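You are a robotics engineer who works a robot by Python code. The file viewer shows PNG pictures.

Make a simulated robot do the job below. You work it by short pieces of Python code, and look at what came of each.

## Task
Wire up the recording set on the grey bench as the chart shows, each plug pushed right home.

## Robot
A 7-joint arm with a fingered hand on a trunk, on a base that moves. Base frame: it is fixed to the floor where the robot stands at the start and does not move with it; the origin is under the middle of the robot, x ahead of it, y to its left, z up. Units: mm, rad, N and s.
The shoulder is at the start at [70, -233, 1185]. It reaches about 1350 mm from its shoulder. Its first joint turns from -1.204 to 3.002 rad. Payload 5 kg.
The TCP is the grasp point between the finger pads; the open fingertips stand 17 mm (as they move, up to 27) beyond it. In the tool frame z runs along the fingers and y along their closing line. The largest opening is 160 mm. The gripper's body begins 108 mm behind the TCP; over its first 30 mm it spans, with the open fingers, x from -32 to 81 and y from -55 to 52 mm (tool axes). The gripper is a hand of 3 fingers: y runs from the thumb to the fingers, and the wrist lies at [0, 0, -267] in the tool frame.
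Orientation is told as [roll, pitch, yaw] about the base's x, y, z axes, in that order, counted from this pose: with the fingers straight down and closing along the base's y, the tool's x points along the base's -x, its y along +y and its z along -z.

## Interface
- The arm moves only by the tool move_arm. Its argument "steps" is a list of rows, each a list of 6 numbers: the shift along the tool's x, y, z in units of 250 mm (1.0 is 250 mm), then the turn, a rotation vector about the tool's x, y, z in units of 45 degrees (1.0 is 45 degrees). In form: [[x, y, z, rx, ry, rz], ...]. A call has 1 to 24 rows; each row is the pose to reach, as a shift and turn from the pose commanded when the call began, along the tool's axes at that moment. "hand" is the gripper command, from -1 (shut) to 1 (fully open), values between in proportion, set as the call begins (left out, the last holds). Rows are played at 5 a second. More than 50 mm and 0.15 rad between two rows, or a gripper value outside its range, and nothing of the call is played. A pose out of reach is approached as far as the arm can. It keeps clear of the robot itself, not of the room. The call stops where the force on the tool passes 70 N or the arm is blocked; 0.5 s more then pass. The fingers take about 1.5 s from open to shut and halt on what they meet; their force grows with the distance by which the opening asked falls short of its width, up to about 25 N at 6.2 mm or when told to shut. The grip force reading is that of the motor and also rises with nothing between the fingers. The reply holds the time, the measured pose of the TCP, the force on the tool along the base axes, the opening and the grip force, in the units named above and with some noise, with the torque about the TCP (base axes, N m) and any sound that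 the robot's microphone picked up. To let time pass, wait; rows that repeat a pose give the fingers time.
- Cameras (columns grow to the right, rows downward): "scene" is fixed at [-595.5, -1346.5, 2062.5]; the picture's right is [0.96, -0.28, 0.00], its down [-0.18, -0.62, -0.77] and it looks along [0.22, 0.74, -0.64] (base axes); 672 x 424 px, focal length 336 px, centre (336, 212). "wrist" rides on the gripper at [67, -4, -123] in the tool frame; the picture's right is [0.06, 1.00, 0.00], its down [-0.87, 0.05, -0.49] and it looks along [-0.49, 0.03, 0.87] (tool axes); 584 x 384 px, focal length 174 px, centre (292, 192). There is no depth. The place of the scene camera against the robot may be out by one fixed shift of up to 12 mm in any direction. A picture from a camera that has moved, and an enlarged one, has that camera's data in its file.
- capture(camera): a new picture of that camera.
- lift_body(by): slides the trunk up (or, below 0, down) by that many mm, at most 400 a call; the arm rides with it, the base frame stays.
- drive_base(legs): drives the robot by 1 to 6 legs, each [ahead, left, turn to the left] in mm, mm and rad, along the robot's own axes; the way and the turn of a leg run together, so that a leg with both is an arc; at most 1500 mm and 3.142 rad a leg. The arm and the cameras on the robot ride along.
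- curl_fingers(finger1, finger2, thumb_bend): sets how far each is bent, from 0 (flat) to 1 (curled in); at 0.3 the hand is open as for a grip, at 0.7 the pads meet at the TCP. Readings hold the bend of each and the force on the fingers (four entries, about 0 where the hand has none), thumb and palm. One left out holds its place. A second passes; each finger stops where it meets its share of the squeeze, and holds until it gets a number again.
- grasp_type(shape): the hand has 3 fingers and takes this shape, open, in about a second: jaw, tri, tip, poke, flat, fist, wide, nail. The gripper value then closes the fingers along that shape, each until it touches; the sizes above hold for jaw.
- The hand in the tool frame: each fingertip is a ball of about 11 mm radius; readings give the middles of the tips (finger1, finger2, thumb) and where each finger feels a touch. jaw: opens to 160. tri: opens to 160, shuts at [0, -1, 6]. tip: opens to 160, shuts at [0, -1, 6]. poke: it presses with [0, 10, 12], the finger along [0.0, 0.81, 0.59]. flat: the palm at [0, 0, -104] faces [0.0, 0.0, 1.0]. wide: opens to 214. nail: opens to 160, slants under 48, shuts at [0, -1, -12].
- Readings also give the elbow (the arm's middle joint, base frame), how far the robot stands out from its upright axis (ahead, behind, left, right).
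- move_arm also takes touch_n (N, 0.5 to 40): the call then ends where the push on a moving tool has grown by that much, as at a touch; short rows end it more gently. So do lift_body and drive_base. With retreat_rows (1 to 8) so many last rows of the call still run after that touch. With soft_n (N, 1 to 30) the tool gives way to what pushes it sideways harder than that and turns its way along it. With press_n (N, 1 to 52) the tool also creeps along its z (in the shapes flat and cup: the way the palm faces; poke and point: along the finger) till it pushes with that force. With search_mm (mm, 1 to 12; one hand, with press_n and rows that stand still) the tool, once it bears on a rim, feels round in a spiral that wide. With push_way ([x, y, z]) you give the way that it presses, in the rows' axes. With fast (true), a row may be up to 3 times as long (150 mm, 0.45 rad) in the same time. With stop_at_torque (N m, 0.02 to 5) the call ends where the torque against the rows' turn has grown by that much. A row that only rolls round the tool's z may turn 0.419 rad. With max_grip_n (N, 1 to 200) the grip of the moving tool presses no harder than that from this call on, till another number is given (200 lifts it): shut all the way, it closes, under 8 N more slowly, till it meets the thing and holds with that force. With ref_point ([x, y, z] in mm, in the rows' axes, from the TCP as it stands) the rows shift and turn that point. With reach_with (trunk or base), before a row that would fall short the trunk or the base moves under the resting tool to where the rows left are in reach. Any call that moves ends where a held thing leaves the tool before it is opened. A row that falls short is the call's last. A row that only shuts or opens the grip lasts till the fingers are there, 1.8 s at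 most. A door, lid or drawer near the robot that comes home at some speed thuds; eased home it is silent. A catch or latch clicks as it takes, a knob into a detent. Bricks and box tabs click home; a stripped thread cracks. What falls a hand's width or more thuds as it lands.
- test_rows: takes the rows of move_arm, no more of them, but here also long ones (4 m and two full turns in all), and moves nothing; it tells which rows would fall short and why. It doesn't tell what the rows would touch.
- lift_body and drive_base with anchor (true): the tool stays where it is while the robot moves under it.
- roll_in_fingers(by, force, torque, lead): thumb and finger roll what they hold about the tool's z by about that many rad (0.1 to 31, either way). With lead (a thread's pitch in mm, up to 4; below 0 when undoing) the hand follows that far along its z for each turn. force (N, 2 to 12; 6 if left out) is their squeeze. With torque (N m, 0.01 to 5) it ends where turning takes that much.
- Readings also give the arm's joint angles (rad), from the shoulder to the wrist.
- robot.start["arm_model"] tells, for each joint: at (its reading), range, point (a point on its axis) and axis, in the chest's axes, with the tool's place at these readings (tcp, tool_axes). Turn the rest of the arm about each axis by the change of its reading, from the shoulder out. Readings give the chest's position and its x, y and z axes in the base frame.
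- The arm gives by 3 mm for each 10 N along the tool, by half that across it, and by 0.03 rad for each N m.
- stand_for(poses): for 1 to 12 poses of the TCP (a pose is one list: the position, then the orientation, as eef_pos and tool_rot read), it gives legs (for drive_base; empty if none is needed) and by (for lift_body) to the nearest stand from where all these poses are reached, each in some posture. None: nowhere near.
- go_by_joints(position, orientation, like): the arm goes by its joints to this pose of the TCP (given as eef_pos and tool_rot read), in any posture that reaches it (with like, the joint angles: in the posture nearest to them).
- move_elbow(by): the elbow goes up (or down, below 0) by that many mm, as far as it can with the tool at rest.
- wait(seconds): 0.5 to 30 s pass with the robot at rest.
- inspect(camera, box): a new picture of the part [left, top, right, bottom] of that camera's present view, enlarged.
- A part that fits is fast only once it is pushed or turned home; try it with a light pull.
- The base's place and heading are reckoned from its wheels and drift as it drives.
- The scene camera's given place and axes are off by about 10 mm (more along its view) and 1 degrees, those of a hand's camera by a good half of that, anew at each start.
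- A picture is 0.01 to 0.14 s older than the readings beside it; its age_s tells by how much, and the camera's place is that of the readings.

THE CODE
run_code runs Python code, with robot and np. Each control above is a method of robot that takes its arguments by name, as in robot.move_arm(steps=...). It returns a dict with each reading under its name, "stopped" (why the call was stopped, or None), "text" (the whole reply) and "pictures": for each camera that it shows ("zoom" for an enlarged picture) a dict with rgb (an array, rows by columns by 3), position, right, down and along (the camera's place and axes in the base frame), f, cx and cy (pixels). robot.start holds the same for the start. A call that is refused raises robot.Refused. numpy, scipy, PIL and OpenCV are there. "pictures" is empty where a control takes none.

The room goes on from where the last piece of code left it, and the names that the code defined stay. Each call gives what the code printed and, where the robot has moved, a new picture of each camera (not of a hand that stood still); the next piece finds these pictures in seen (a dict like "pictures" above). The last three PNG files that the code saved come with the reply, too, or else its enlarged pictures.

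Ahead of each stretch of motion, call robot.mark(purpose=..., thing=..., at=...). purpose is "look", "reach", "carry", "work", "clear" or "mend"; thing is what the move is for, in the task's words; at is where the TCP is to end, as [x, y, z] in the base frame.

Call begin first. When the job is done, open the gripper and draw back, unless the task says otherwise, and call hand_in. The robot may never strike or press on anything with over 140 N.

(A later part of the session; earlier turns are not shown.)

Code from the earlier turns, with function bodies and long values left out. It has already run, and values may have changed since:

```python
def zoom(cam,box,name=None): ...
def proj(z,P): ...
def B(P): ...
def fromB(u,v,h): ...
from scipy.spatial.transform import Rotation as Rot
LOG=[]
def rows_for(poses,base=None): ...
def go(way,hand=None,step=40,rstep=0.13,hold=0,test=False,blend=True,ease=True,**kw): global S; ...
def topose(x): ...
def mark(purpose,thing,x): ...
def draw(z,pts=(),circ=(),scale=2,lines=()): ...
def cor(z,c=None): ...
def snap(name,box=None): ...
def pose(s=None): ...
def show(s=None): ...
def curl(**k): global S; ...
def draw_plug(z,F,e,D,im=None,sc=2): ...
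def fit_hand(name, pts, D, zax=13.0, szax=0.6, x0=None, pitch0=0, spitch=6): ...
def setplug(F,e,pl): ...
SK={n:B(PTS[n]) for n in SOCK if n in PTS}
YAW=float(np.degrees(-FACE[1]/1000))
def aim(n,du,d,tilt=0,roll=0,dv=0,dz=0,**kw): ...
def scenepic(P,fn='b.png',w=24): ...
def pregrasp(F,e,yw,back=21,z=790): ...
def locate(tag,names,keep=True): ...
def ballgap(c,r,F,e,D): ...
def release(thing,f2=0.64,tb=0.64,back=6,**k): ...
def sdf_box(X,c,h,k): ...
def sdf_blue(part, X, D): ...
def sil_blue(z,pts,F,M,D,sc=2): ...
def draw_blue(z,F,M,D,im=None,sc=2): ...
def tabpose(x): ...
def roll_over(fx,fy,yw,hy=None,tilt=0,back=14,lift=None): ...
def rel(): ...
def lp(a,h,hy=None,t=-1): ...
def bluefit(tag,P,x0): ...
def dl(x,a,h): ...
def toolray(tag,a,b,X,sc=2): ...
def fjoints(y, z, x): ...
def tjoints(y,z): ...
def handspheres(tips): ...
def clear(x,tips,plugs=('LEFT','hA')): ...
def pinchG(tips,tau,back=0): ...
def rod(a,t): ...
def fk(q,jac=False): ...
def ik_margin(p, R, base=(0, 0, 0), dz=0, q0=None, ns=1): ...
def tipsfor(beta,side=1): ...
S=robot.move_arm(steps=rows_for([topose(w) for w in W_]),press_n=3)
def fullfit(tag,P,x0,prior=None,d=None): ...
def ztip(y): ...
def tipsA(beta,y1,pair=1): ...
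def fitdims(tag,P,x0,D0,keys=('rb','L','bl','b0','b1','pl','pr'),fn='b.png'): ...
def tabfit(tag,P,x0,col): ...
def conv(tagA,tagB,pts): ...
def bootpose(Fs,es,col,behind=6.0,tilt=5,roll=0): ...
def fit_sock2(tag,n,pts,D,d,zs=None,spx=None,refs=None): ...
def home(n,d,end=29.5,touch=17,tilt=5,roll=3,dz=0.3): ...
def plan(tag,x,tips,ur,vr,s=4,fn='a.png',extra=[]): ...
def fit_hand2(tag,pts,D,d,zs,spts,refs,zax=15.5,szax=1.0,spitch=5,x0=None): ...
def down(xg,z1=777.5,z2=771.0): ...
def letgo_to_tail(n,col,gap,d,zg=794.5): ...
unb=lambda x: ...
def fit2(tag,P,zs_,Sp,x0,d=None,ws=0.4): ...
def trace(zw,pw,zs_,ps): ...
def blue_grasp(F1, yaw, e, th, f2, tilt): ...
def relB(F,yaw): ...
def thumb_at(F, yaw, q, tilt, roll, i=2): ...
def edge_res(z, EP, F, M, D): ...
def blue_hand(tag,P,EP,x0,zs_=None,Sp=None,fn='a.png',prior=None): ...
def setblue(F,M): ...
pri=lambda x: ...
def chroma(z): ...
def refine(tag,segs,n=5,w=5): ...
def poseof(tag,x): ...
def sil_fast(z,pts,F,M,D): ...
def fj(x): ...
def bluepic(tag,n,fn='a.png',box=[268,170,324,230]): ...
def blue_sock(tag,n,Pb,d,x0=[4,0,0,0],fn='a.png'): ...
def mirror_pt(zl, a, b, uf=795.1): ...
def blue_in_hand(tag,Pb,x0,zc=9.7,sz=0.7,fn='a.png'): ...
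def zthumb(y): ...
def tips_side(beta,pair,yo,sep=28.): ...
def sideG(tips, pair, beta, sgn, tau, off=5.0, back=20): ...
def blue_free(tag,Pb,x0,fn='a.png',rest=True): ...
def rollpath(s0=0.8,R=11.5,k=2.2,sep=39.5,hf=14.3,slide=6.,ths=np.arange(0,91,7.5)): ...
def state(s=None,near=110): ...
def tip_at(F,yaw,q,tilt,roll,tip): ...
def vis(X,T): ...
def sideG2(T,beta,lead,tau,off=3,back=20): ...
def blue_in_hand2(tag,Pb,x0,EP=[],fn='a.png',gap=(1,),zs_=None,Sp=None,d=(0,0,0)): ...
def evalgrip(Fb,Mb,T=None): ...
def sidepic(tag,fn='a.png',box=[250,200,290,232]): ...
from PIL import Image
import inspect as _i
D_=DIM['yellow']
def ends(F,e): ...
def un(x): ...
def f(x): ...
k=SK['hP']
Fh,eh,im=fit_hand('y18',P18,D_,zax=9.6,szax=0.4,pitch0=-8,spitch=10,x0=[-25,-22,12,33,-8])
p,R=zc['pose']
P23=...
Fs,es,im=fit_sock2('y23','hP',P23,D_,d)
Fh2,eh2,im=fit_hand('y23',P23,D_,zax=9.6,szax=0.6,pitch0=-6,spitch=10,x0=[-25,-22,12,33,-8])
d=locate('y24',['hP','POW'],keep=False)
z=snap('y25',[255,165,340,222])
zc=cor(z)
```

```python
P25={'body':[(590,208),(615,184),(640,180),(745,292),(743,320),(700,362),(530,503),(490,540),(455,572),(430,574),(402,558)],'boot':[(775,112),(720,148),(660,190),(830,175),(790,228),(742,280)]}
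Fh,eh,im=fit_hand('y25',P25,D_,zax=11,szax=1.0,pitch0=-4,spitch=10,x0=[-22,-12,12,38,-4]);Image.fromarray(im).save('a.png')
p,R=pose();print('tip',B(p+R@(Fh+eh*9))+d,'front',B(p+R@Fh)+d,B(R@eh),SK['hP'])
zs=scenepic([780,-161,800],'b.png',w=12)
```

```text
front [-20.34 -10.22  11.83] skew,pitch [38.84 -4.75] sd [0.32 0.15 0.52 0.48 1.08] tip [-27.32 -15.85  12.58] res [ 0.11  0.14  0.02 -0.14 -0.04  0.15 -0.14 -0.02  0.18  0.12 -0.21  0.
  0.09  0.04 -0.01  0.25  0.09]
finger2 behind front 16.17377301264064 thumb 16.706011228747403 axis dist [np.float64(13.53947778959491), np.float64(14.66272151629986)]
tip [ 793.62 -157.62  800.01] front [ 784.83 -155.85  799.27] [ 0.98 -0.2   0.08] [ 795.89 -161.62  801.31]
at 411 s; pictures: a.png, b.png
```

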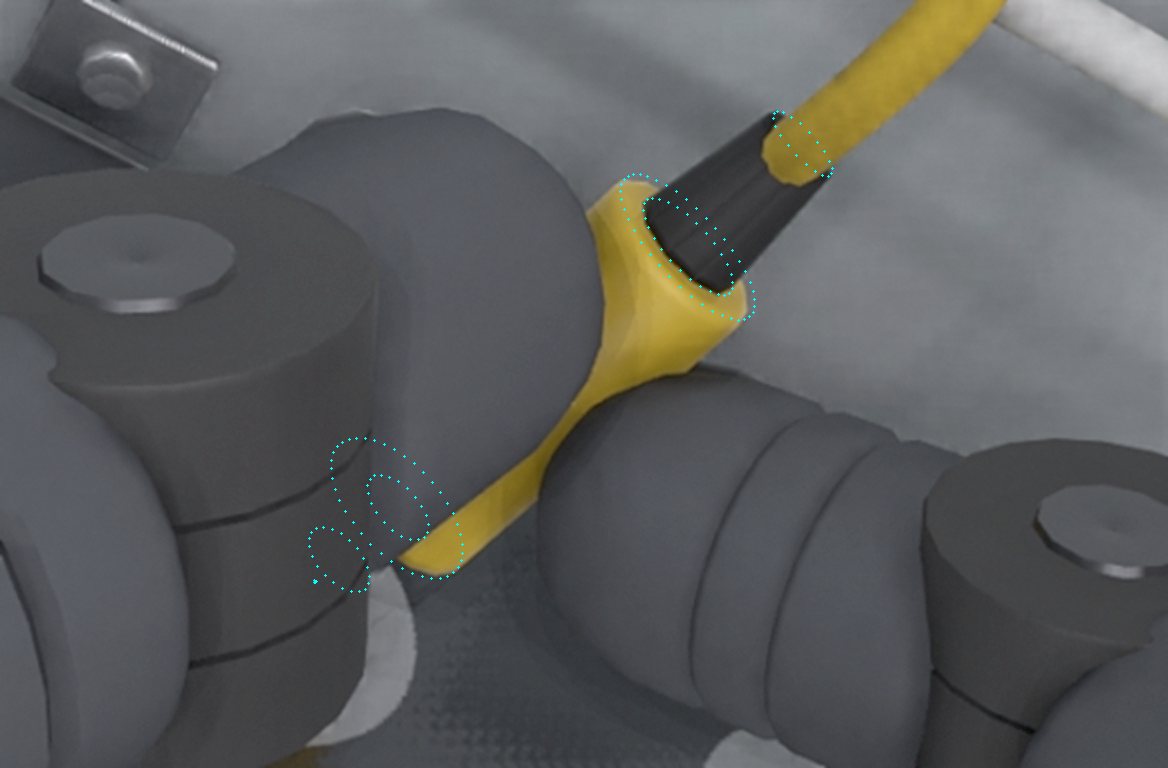

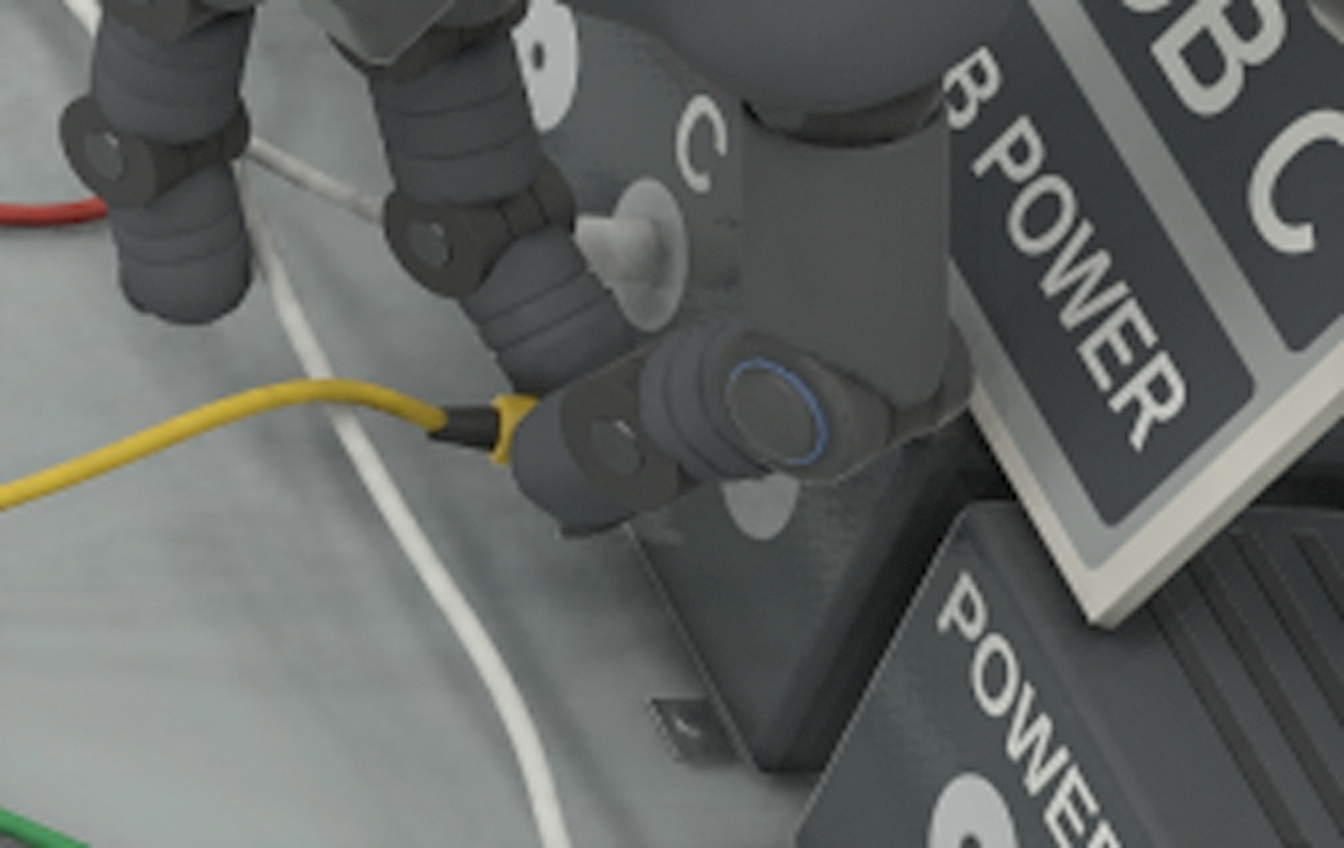

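```python
tips=np.array(S['fingertips']);pin_=Fh-eh*16.4
def Gpiv(deg,axis=None):
    # plug pivoted nose-down by deg about the pinch line
    a=tips[1]-tips[2] if axis is None else axis;a=a-eh*(a@eh);a=a/np.linalg.norm(a)
    best=None
    for sg in (1,-1):
        e2=Rot.from_rotvec(a*np.radians(deg)*sg).apply(eh)
        if best is None or e2[2]>best[2]:best=e2
    return pin_+best*16.4,best
for deg in (0,5,10,15,20):
    F2,e2=Gpiv(deg);setplug(F2,e2,9.0)
    for du in (3,5.5,9):
        print('  ',deg,du,clear([k[0]+du,k[1],k[2],YAW,0,0],tips,plugs=('hC',)))
setplug(Fh,eh,9.0);print(state()+np.r_[d,0,0,0])
for yw in (0,-3,-5):
  for rl in (-15,0,15):
    print(yw,rl,clear([k[0]+3,k[1],k[2],YAW+yw,0,rl],tips,plugs=('hC',)))
```

```text
G tip [-27.32 -15.85  12.58] skew 38.83697335392828 pitch -4.749334152719674
   0 3 {'table': (31.4, 'f10'), 'box': (-5.1, 'th1'), 'hC': (9.7, 'f20'), 'chart': (-6.7, 'th2')}
   0 5.5 {'table': (31.4, 'f10'), 'box': (-6.7, 'th1'), 'hC': (9.7, 'f20'), 'chart': (-9.1, 'th1')}
   0 9 {'table': (31.4, 'f10'), 'box': (-10.0, 'th1'), 'hC': (9.7, 'f20'), 'chart': (-12.4, 'th1')}
G tip [-27.21 -15.55  14.77] skew 38.469060810004976 pitch -9.736004381342555
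   5 3 {'table': (26.6, 'f10'), 'box': (-1.2, 'th1'), 'hC': (8.7, 'f21'), 'chart': (-0.8, 'th1')}
   5 5.5 {'table': (26.6, 'f10'), 'box': (-3.1, 'th1'), 'hC': (8.7, 'f21'), 'chart': (-3.1, 'th2')}
   5 9 {'table': (26.6, 'f10'), 'box': (-6.3, 'th1'), 'hC': (8.7, 'f21'), 'chart': (-6.4, 'th1')}
G tip [-26.94 -15.13  16.93] skew 38.08996528613819 pitch -14.722268881953397
   10 3 {'table': (21.9, 'f10'), 'box': (2.8, 'th1'), 'hC': (7.6, 'f20'), 'chart': (5.1, 'th2')}
   10 5.5 {'table': (21.9, 'f10'), 'box': (0.7, 'th1'), 'hC': (7.6, 'f20'), 'chart': (2.7, 'th1')}
   10 9 {'table': (21.9, 'f10'), 'box': (-2.6, 'th1'), 'hC': (7.6, 'f20'), 'chart': (-0.5, 'th2')}
G tip [-26.53 -14.59  19.04] skew 37.69308165823826 pitch -19.707887946638216
   15 3 {'table': (17.3, 'f10'), 'box': (6.8, 'th1'), 'hC': (6.5, 'f20'), 'chart': (9.1, 'th1')}
   15 5.5 {'table': (17.3, 'f10'), 'box': (4.6, 'th1'), 'hC': (6.5, 'f20'), 'chart': (6.8, 'th1')}
   15 9 {'table': (17.3, 'f10'), 'box': (1.1, 'th1'), 'hC': (6.5, 'f20'), 'chart': (3.5, 'th1')}
G tip [-25.97 -13.95  21.09] skew 37.27059662758593 pitch -24.69257792468245
   20 3 {'table': (12.9, 'f10'), 'box': (10.8, 'th1'), 'hC': (5.4, 'f20'), 'chart': (12.5, 'th1')}
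   20 5.5 {'table': (12.9, 'f10'), 'box': (8.3, 'th1'), 'hC': (5.4, 'f20'), 'chart': (10.2, 'th1')}
   20 9 {'table': (12.9, 'f10'), 'box': (4.8, 'th1'), 'hC': (5.4, 'f20'), 'chart': (6.9, 'th1')}
G tip [-27.32 -15.85  12.58] skew 38.83697335392828 pitch -4.749334152719674
[ 793.62 -157.62  800.01  -11.21    4.77    2.02]
0 -15 {'table': (23.0, 'f10'), 'box': (-2.2, 'th1'), 'hC': (0.8, 'f20'), 'chart': (-3.2, 'th1')}
0 0 {'table': (31.4, 'f10'), 'box': (-5.1, 'th1'), 'hC': (9.7, 'f20'), 'chart': (-6.7, 'th2')}
0 15 {'table': (33.2, 'th0'), 'box': (-10.5, 'th1'), 'hC': (19.1, 'f21'), 'chart': (-11.8, 'th1')}
-3 -15 {'table': (23.0, 'f10'), 'box': (-1.4, 'th1'), 'hC': (-0.8, 'f20'), 'chart': (-1.8, 'th2')}
-3 0 {'table': (31.4, 'f10'), 'box': (-3.9, 'th1'), 'hC': (8.3, 'f21'), 'chart': (-4.5, 'th2')}
-3 15 {'table': (33.2, 'th0'), 'box': (-8.1, 'th1'), 'hC': (16.4, 'f10'), 'chart': (-8.9, 'th1')}
-5 -15 {'table': (23.0, 'f10'), 'box': (-0.9, 'th1'), 'hC': (-1.8, 'f20'), 'chart': (-0.9, 'th2')}
-5 0 {'table': (31.4, 'f10'), 'box': (-3.0, 'th1'), 'hC': (7.4, 'f21'), 'chart': (-3.1, 'th1')}
-5 15 {'table': (33.2, 'th0'), 'box': (-6.4, 'th1'), 'hC': (14.2, 'f10'), 'chart': (-6.9, 'th2')}
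at 411 s; pictures: none, as the robot has not moved
```

```python
d=np.array([0.8,-0.3,0.2])
mark('mend','yellow plug',[k[0]+9,k[1],k[2],YAW,0,0])
print(clear([k[0]+2.5,k[1],k[2],YAW,9,0],tips,plugs=('hC',)))
aim('hP',-3.5,d,tilt=9,step=3,rstep=0.05,hold=2)
d=locate('y26',['hP','POW'],keep=False)
z=snap('y27',[255,165,340,222]);zc=cor(z);p,R=zc['pose'];Image.fromarray(draw_plug(zc,p+R@Fh,R@eh,D_,im=draw(zc,pts=[fromB(*(SK['hP']-d))]))).save('a.png')
zs=scenepic([780,-161,800],'b.png',w=12)
```

```text
{'table': (18.8, 'f10'), 'box': (0.1, 'th1'), 'hC': (5.4, 'f20'), 'chart': (2.3, 'th2')}
t 412.6 | state [ 791.59 -159.96  798.81   -0.1     8.95   -0.23] | F [ 0.16  0.16 -0.5 ] T [-0.01 -0.03 -0.01] | ff [0.1, 13.3, 0.1, 0.0, 11.2, 0.0] tips [[15.1, 59.9, 5.8], [-14.8, 9.7, 2.5], [-0.5, -8.8, 3.0]] bend [0.45, 0.71, 0.71]
   > mean force: [-0.27, 0.02, -0.13]
   > touch: [-, [-9.5, 5.7, 10.7], [-5.0, -2.6, 8.4]]
   hP offset v,z [ 2.32 -2.6 ] cover 0.39
   POW offset v,z [ 1.25 -2.43] cover 1.0
pose correction [ 1.11 -1.57  1.21] res(sig) [-0.6   0.17 -0.5   0.06] => ref [ 792.7  -161.53  800.01]
at 413 s; pictures: scene, wrist, a.png, b.png
```

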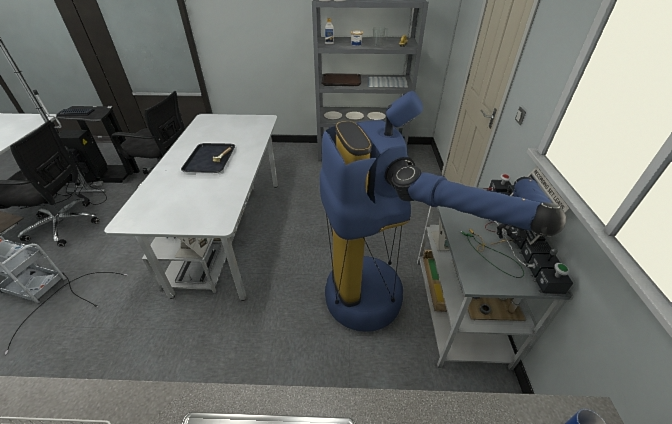

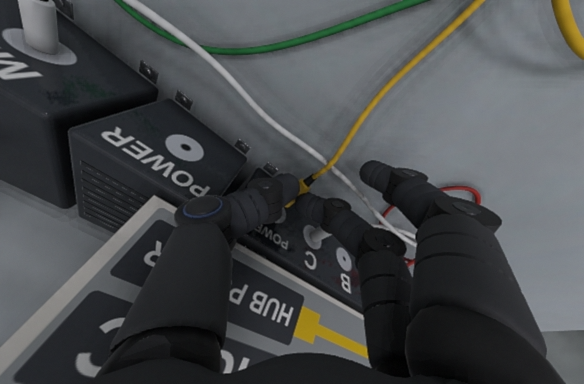

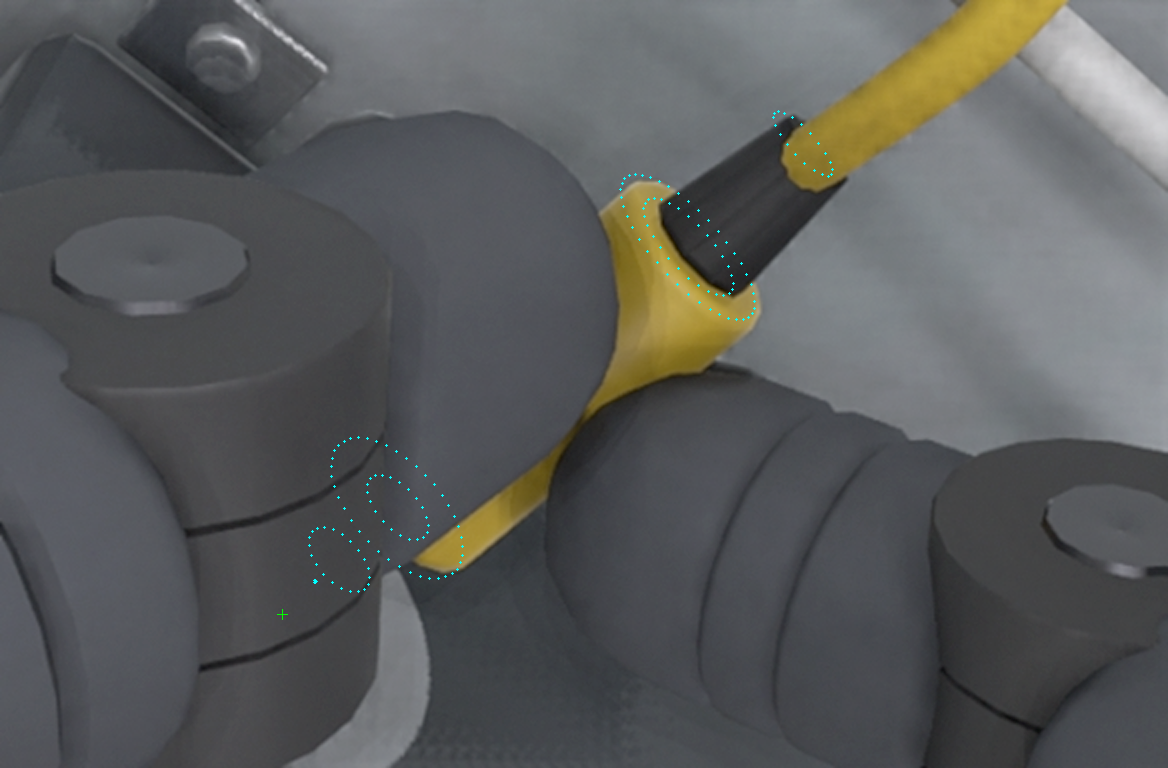

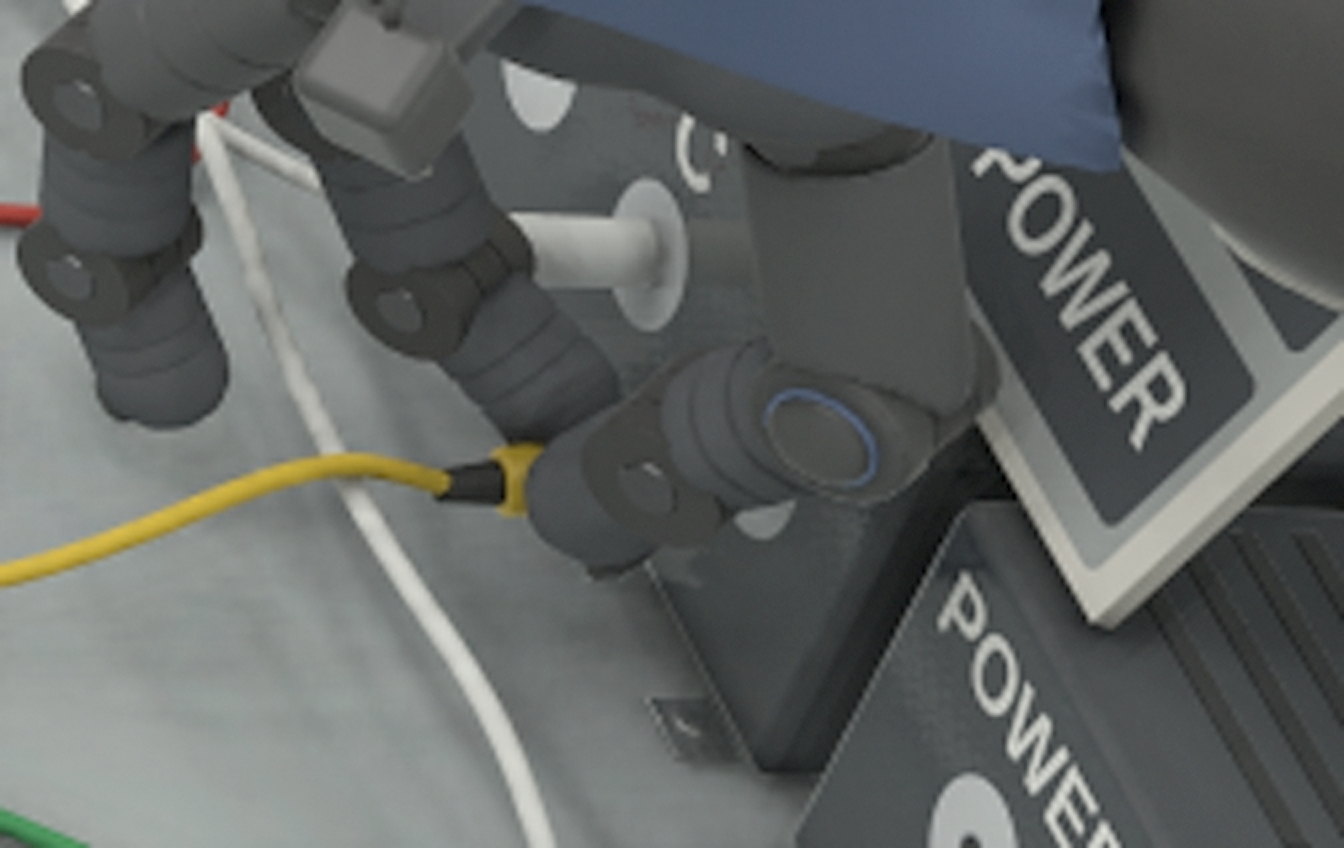

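```python
c=proj(robot.start['pictures']['scene'],fromB(770,-170,800))
zs=zoom('scene',[int(c[0]-14),int(c[1]-15),int(c[0]+16),int(c[1]+15)])
im=draw(zs,pts=[fromB(*SK[n]) for n in ('hB','hC','hP','POW')]);Image.fromarray(im).save('b.png')
for n in ('hB','hC','hP','POW'):print(n,proj(zs,fromB(*SK[n]))*2)
```

```text
hB [568.73  42.1 ]
hC [666.37 218.37]
hP [768.73 402.21]
POW [964.29 753.2 ]
at 413 s; pictures: b.png
```

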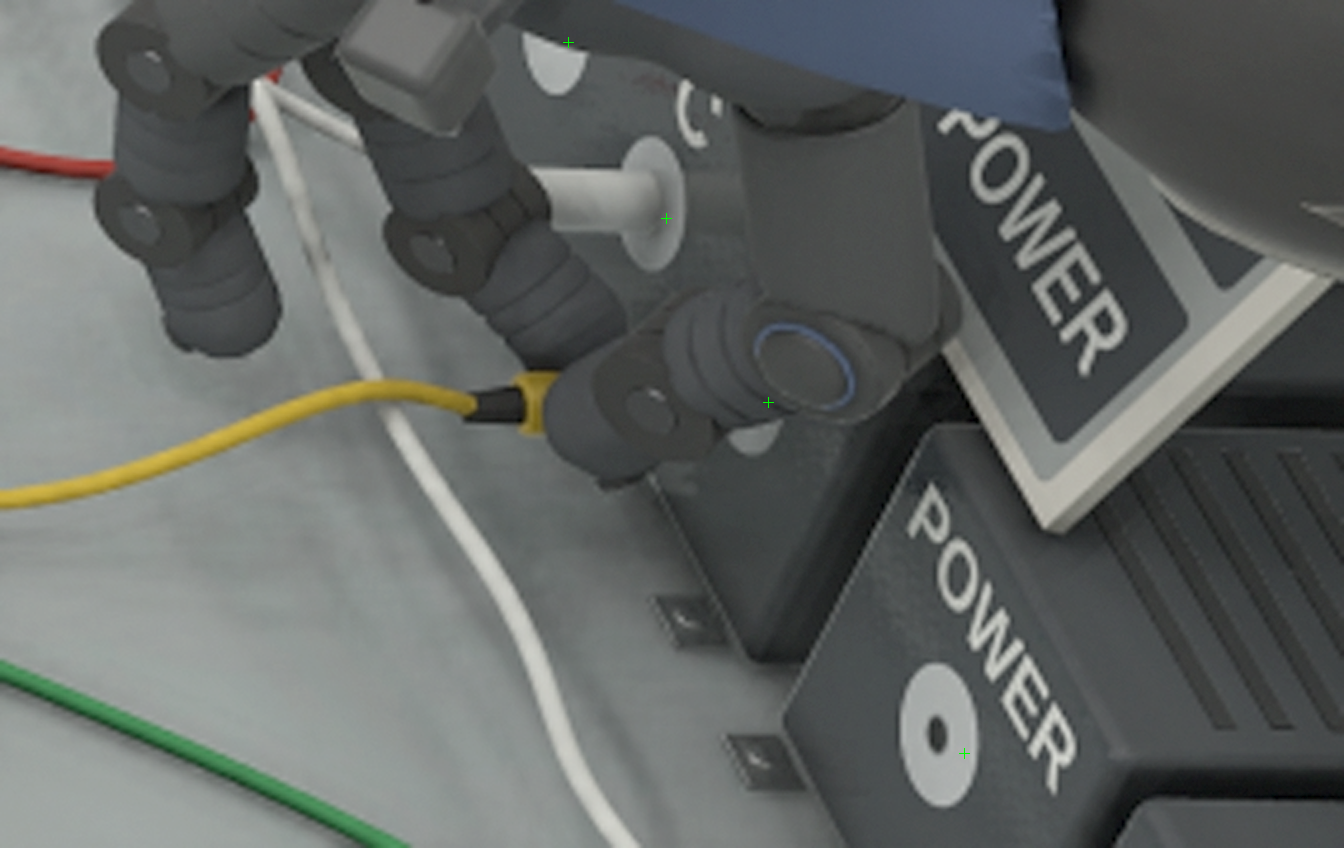

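```python
P27={'body':[(602,212),(628,184),(655,181),(758,297),(757,323),(715,360),(540,503),(500,537),(460,569),(438,572),(415,562)],'boot':[(790,116),(735,152),(675,193),(846,182),(803,232),(755,282)]}
Ps={'body':[(535,372),(552,372),(530,435),(542,435),(512,385),(519,428)],'boot':[(490,391),(510,387),(485,423),(505,424),(465,420)]}
Fh,eh,im,im2=fit_hand2('y27',P27,D_,d,zs,Ps,{'hP':(751,386)},zax=11.3,szax=1.0,spitch=8,x0=[-20,-10,12,40,-4])
Image.fromarray(im).save('a.png');Image.fromarray(im2).save('b.png')
setplug(Fh,eh,9.0);print(state()+np.r_[d,0,0,0])
```

```text
scene offset spread [array([0., 0.])]
front [-20.18  -9.85  11.84] skew,pitch [40.14 -4.32] sd [0.21 0.15 0.39 0.48 0.9 ] tip [-27.04 -15.63  12.52] res [ 0.4  2.3  0.7 -0.7  0.6  0.8 -0.1  0.3  0.4  0.5 -0.8  0.6  0.6 -0.2
  0.9  1.6  0.4  0.1 -0.4 -0.1  0.3 -1.4 -1.3 -0.8 -0.9 -0.2 -0.3 -1.1
 -1.  -0.5]
G tip [-27.04 -15.63  12.52] skew 40.14047295778198 pitch -4.318658711989286
[ 792.33 -161.54  799.99   -1.37    9.38    0.08]
at 413 s; pictures: a.png, b.png
```

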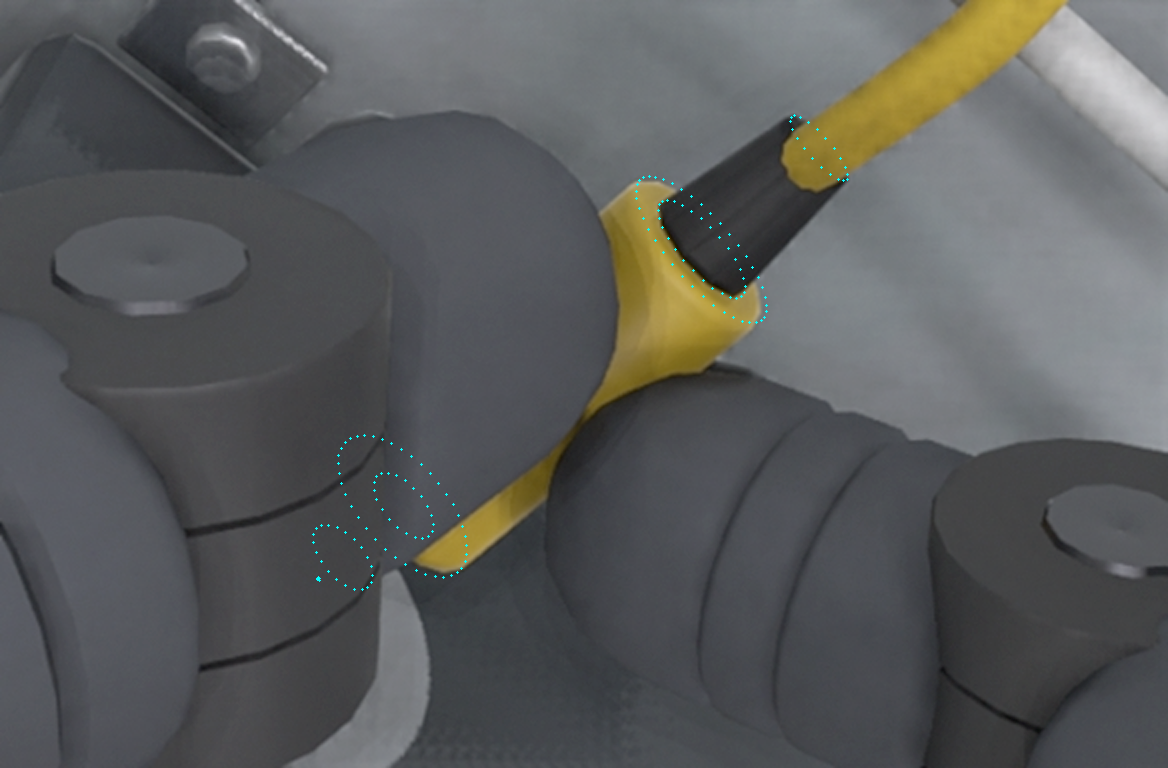

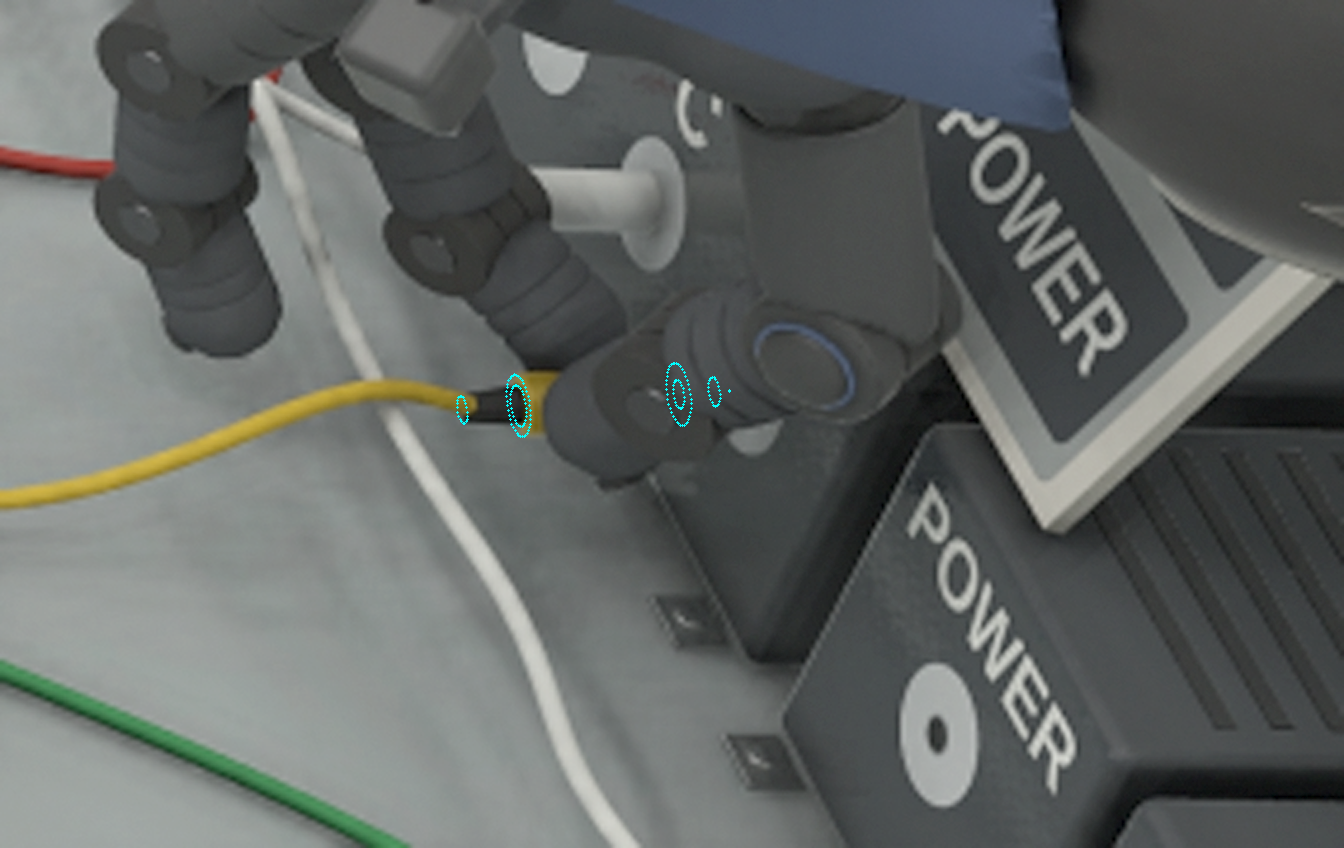

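```python
kk=k-d
go([[kk[0]-1.5,kk[1],kk[2]+0.3,-1,10,0],[kk[0]+4,kk[1],kk[2]+0.5,-1,10.5,0]],step=1,ease=False,blend=False,touch_n=4)
d=locate('y28',['hP','POW'],keep=False)
z=snap('y29',[255,165,340,222]);zc=cor(z);p,R=zc['pose'];Image.fromarray(draw_plug(zc,p+R@Fh,R@eh,D_,im=draw(zc,pts=[fromB(*(SK['hP']-d))]))).save('a.png')
```

```text
t 414.7 | state [ 798.32 -161.65  805.27   -0.8    10.49   -0.08] | F [-3.22  0.51  0.  ] T [-0.03  0.01  0.05] | ff [0.0, 13.9, 0.0, 0.1, 9.9, 0.0] tips [[15.1, 59.9, 5.8], [-14.8, 9.7, 2.5], [-0.1, -7.2, 3.2]] bend [0.45, 0.71, 0.72]
   > touch: [-, [-9.9, 6.5, 11.5], [-4.5, -2.2, 7.9]]
   hP offset v,z [0.64 1.15] cover 0.31
   POW offset v,z [-0.07  1.1 ] cover 1.0
pose correction [ 0.13 -0.1  -1.18] res(sig) [-0.82 -0.83  0.56  0.22] => ref [ 798.45 -161.76  804.08]
at 415 s; pictures: scene, wrist, a.png
```

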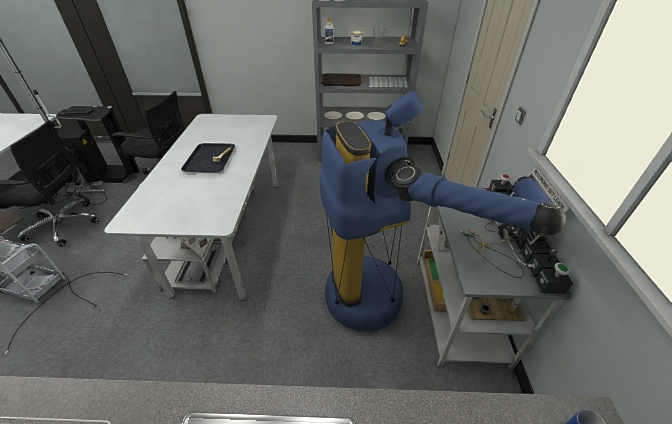

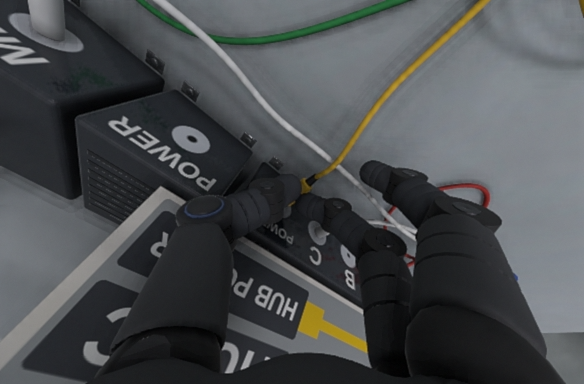

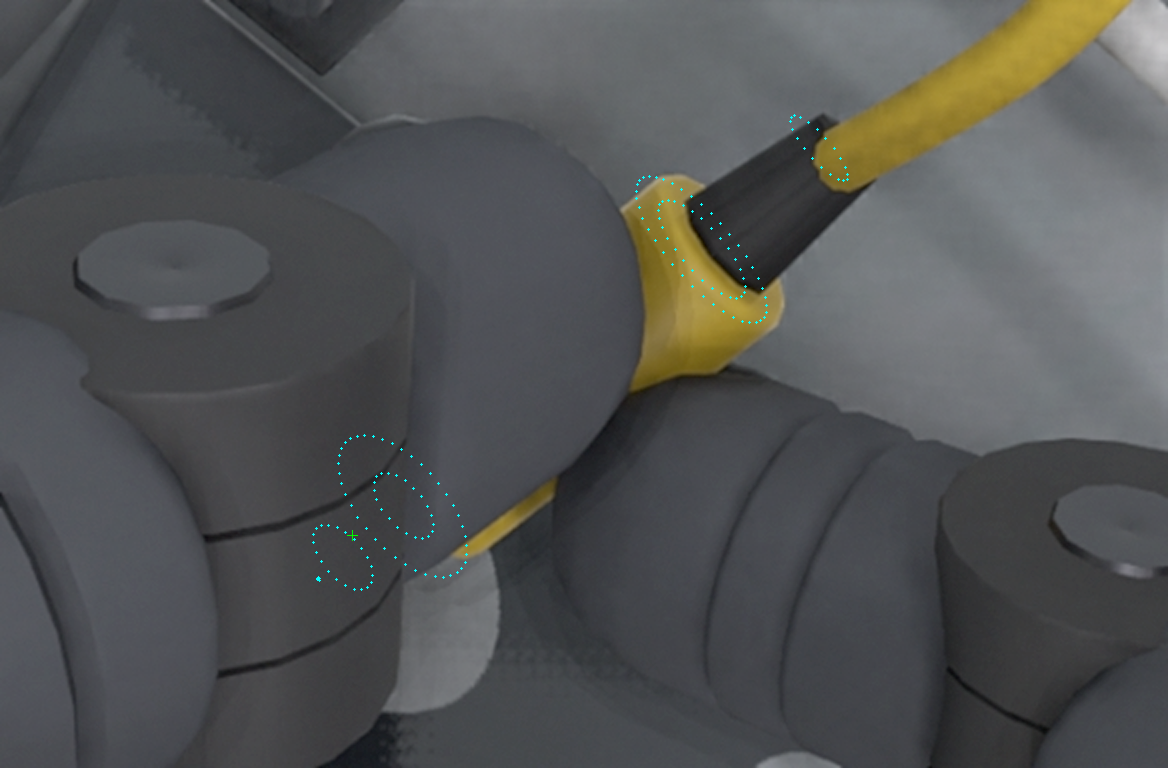

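```python
zs=zoom('scene',[int(c[0]-14),int(c[1]-15),int(c[0]+16),int(c[1]+15)])
P29={'body':[(625,208),(655,178),(683,174),(783,295),(781,320),(738,356),(550,499),(515,526),(483,551),(462,556)],'boot':[(823,113),(765,150),(705,188),(872,183),(828,230),(780,275)]}
F3,e3,im=fit_hand('y29',P29,D_,zax=12,szax=1.0,pitch0=-6,spitch=10,x0=[-20,-10,12,42,-6]);Image.fromarray(im).save('a.png')
p,R=pose();print('tip',B(p+R@(F3+e3*9))+d,'front',B(p+R@F3)+d,B(R@e3),SK['hP'])
Fs,es,im=fit_sock2('y29','hP',P29,D_,d)
zs2=dict(zs,cx=zs['cx']-17.5/2,cy=zs['cy']-8)
Image.fromarray(draw_plug(zs2,p+R@F3+fromB(*d),R@e3,D_)).save('b.png');Image.fromarray(draw_plug(zs2,Fs,es,D_)).save('c.png')
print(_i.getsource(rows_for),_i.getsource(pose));print(S['text'])
```

```text
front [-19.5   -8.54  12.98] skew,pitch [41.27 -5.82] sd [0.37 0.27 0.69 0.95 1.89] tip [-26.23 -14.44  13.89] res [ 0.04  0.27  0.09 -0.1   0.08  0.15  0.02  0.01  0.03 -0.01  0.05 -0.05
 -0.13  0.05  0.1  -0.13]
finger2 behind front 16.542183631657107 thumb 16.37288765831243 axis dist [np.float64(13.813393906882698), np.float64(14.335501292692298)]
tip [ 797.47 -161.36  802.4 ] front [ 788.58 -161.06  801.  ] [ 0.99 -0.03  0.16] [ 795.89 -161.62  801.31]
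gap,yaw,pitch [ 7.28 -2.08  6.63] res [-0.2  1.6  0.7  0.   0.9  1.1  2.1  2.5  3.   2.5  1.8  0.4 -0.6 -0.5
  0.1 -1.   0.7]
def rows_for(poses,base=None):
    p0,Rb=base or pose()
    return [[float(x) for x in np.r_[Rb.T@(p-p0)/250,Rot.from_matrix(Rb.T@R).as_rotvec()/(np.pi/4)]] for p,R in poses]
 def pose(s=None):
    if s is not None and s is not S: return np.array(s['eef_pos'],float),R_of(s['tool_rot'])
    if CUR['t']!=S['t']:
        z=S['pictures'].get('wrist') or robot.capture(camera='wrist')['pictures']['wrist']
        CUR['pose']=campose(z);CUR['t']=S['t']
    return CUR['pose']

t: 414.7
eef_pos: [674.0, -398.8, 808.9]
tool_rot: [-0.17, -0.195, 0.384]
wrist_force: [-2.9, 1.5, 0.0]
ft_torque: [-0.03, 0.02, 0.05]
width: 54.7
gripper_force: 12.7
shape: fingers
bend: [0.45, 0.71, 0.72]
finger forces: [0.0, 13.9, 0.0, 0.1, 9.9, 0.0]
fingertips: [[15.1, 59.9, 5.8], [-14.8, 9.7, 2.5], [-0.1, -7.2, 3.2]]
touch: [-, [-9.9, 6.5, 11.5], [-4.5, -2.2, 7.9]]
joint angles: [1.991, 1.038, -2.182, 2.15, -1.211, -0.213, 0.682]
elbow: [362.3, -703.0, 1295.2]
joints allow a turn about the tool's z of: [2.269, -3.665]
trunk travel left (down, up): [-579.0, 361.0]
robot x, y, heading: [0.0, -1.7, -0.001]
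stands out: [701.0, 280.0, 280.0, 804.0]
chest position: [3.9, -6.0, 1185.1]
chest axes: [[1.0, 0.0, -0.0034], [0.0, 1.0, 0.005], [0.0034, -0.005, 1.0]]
at 415 s; pictures: a.png, b.png, c.png
```

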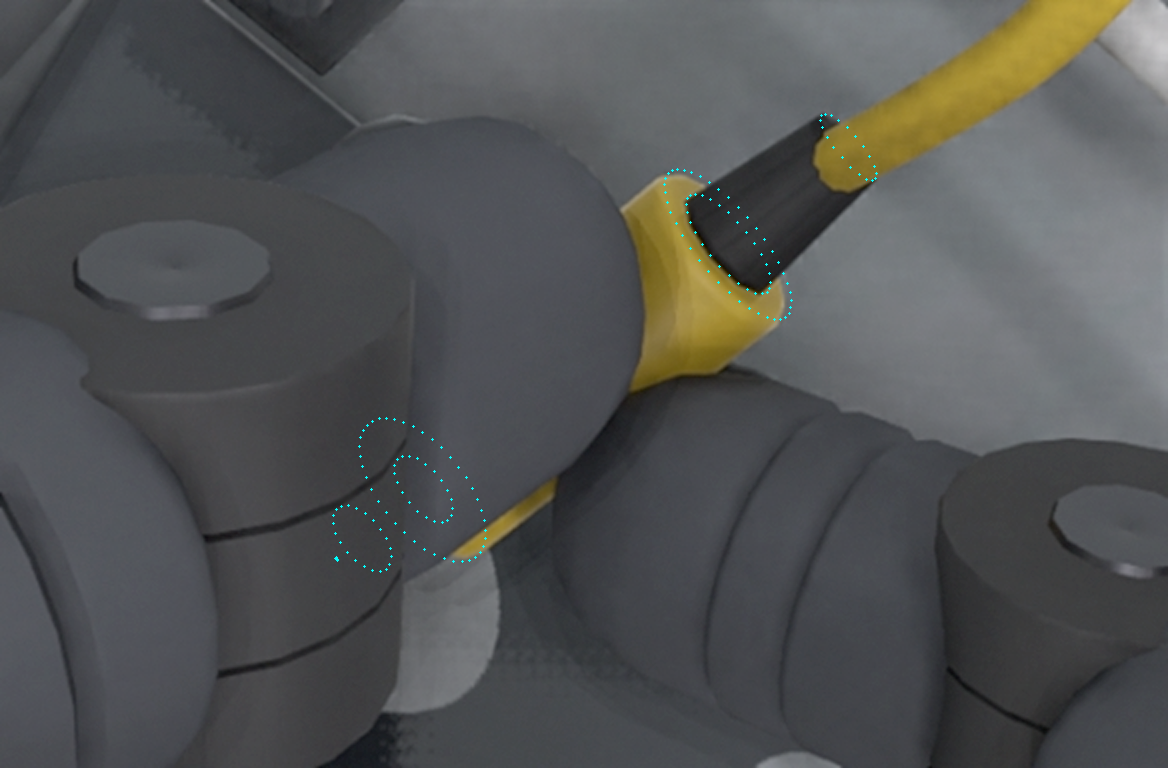

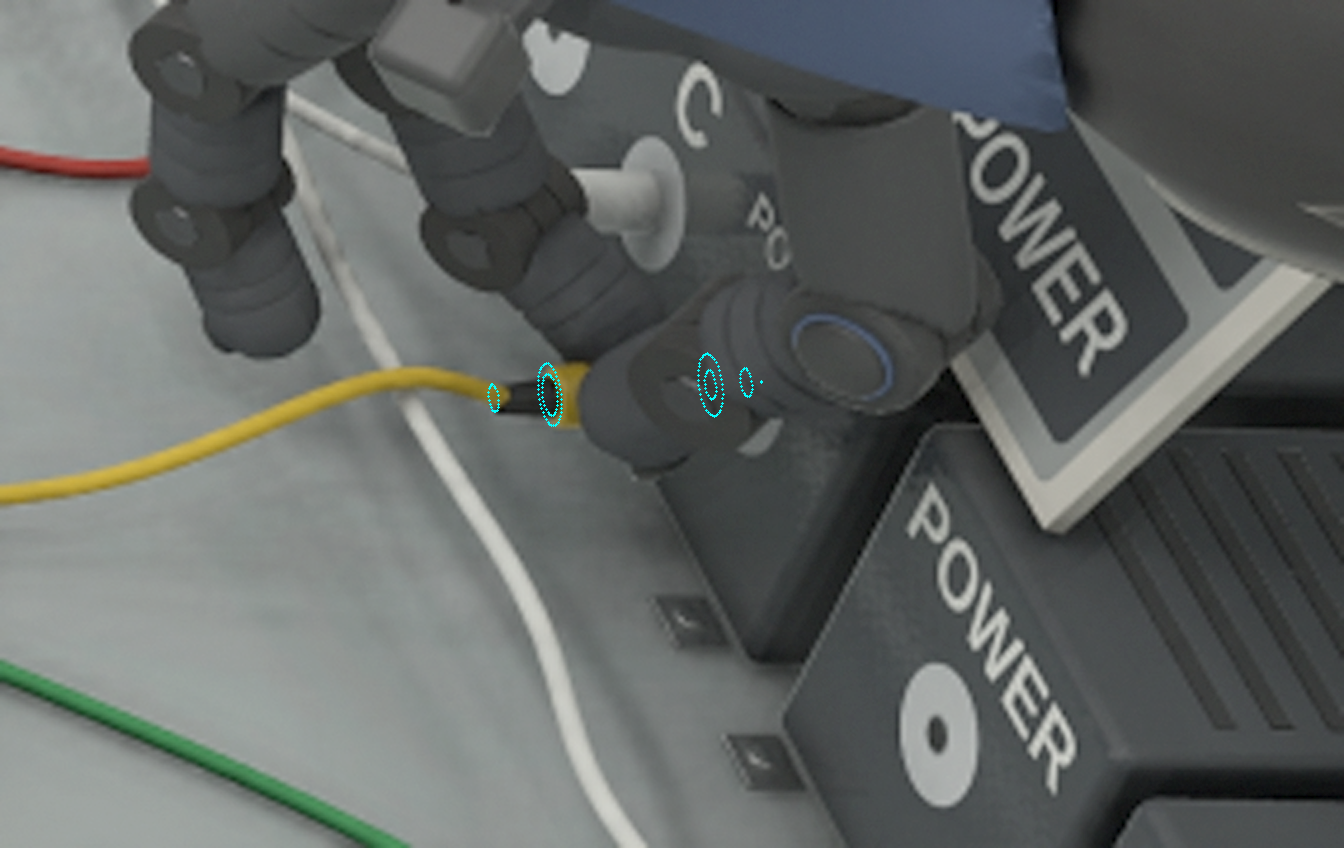

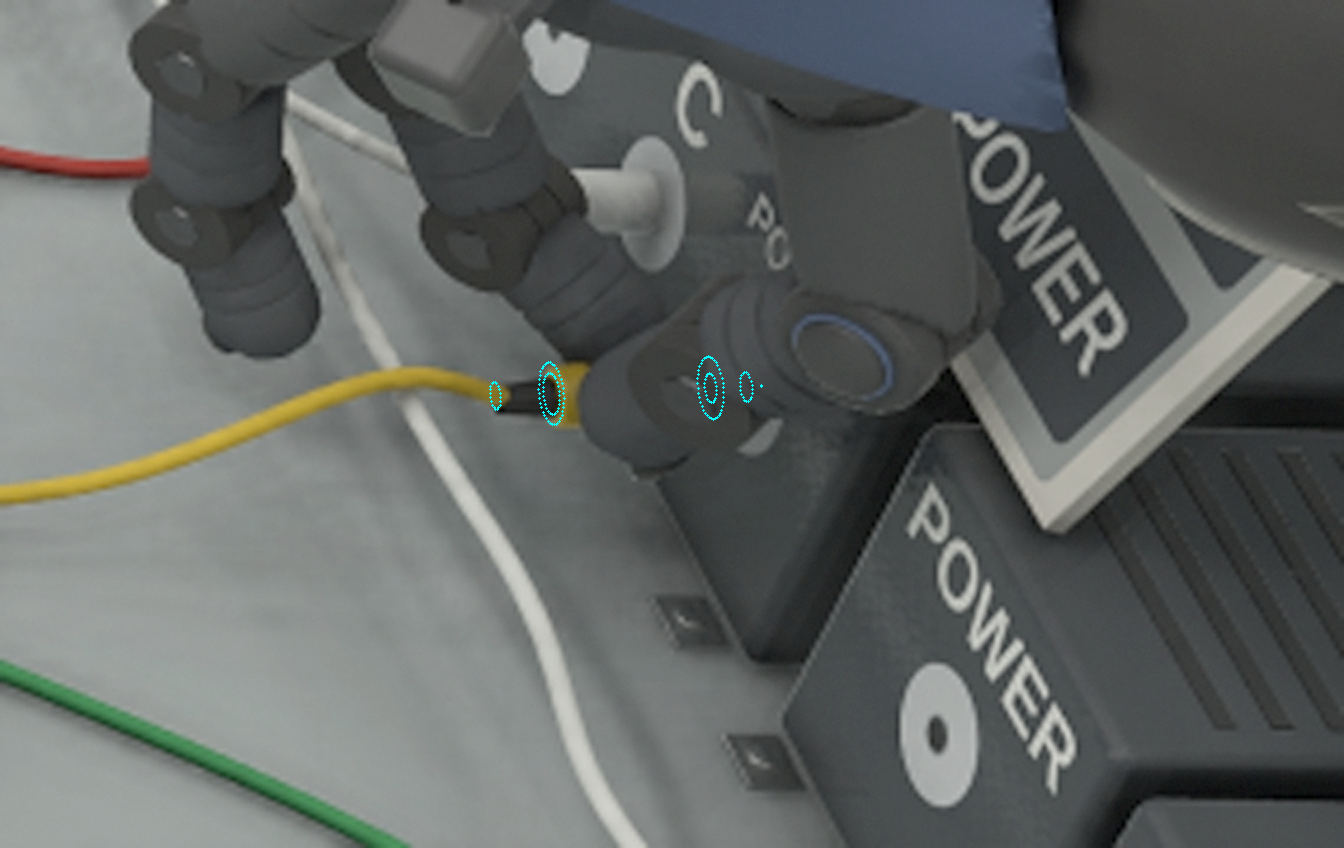

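```python
Fh,eh=F3,e3;tips=np.array(S['fingertips']);pin_=Fh-eh*16.4
setplug(Fh,eh,9.0);x0=state();print(x0)
kk=k-d
PP=[]
import io,contextlib
for t in np.linspace(0,1,9)[1:]:
    F2,e2=Gpiv(17*t)
    with contextlib.redirect_stdout(io.StringIO()): setplug(F2,e2,9.0)
    xx=x0+(np.array([x0[0]+2.2,kk[1],kk[2],-0.5,0,0])-x0)*t
    PP.append(topose(xx))
print(clear(xx+np.r_[d,0,0,0],tips,plugs=('hC',)))
S=robot.move_arm(steps=rows_for(PP),touch_n=6);LOG.append(S);show()
d=locate('y30',['hP','POW'],keep=False)
z=snap('y31',[255,165,340,222]);zc=cor(z);p,R=zc['pose'];Image.fromarray(draw_plug(zc,p+R@F2,R@e2,D_,im=draw(zc,pts=[fromB(*(SK['hP']-d))]))).save('a.png')
zs=zoom('scene',[int(c[0]-14),int(c[1]-15),int(c[0]+16),int(c[1]+15)]);zs2=dict(zs,cx=zs['cx']-17.5/2,cy=zs['cy']-8)
Image.fromarray(draw_plug(zs2,p+R@F2+fromB(*d),R@e2,D_)).save('b.png')
```

```text
G tip [-26.23 -14.44  13.89] skew 41.27031402336776 pitch -5.818543925352303
[ 797.34 -161.26  803.59   -1.89    8.99    0.21]
{'table': (15.3, 'f10'), 'box': (7.6, 'th1'), 'hC': (6.8, 'f21'), 'chart': (9.4, 'th0')}
t 417.0 | state [ 800.15 -160.17  800.17   -0.4    -0.31    0.21] | F [-2.5  -0.09 -0.7 ] T [0.05 0.06 0.01] | ff [0.0, 13.3, 0.1, 0.1, 9.7, 0.1] tips [[15.1, 59.9, 5.8], [-14.5, 11.1, 3.0], [0.4, -5.6, 2.1]] bend [0.45, 0.71, 0.73]
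   > touch: [-, [-9.0, 7.1, 13.3], [-2.9, 1.4, 8.5]]
   POW offset v,z [0.49 0.11] cover 1.0
pose correction [-0.12 -0.41  0.01] res(sig) [-0.1  -0.12] => ref [ 800.03 -160.58  800.18]
at 417 s; pictures: scene, wrist, a.png, b.png
```

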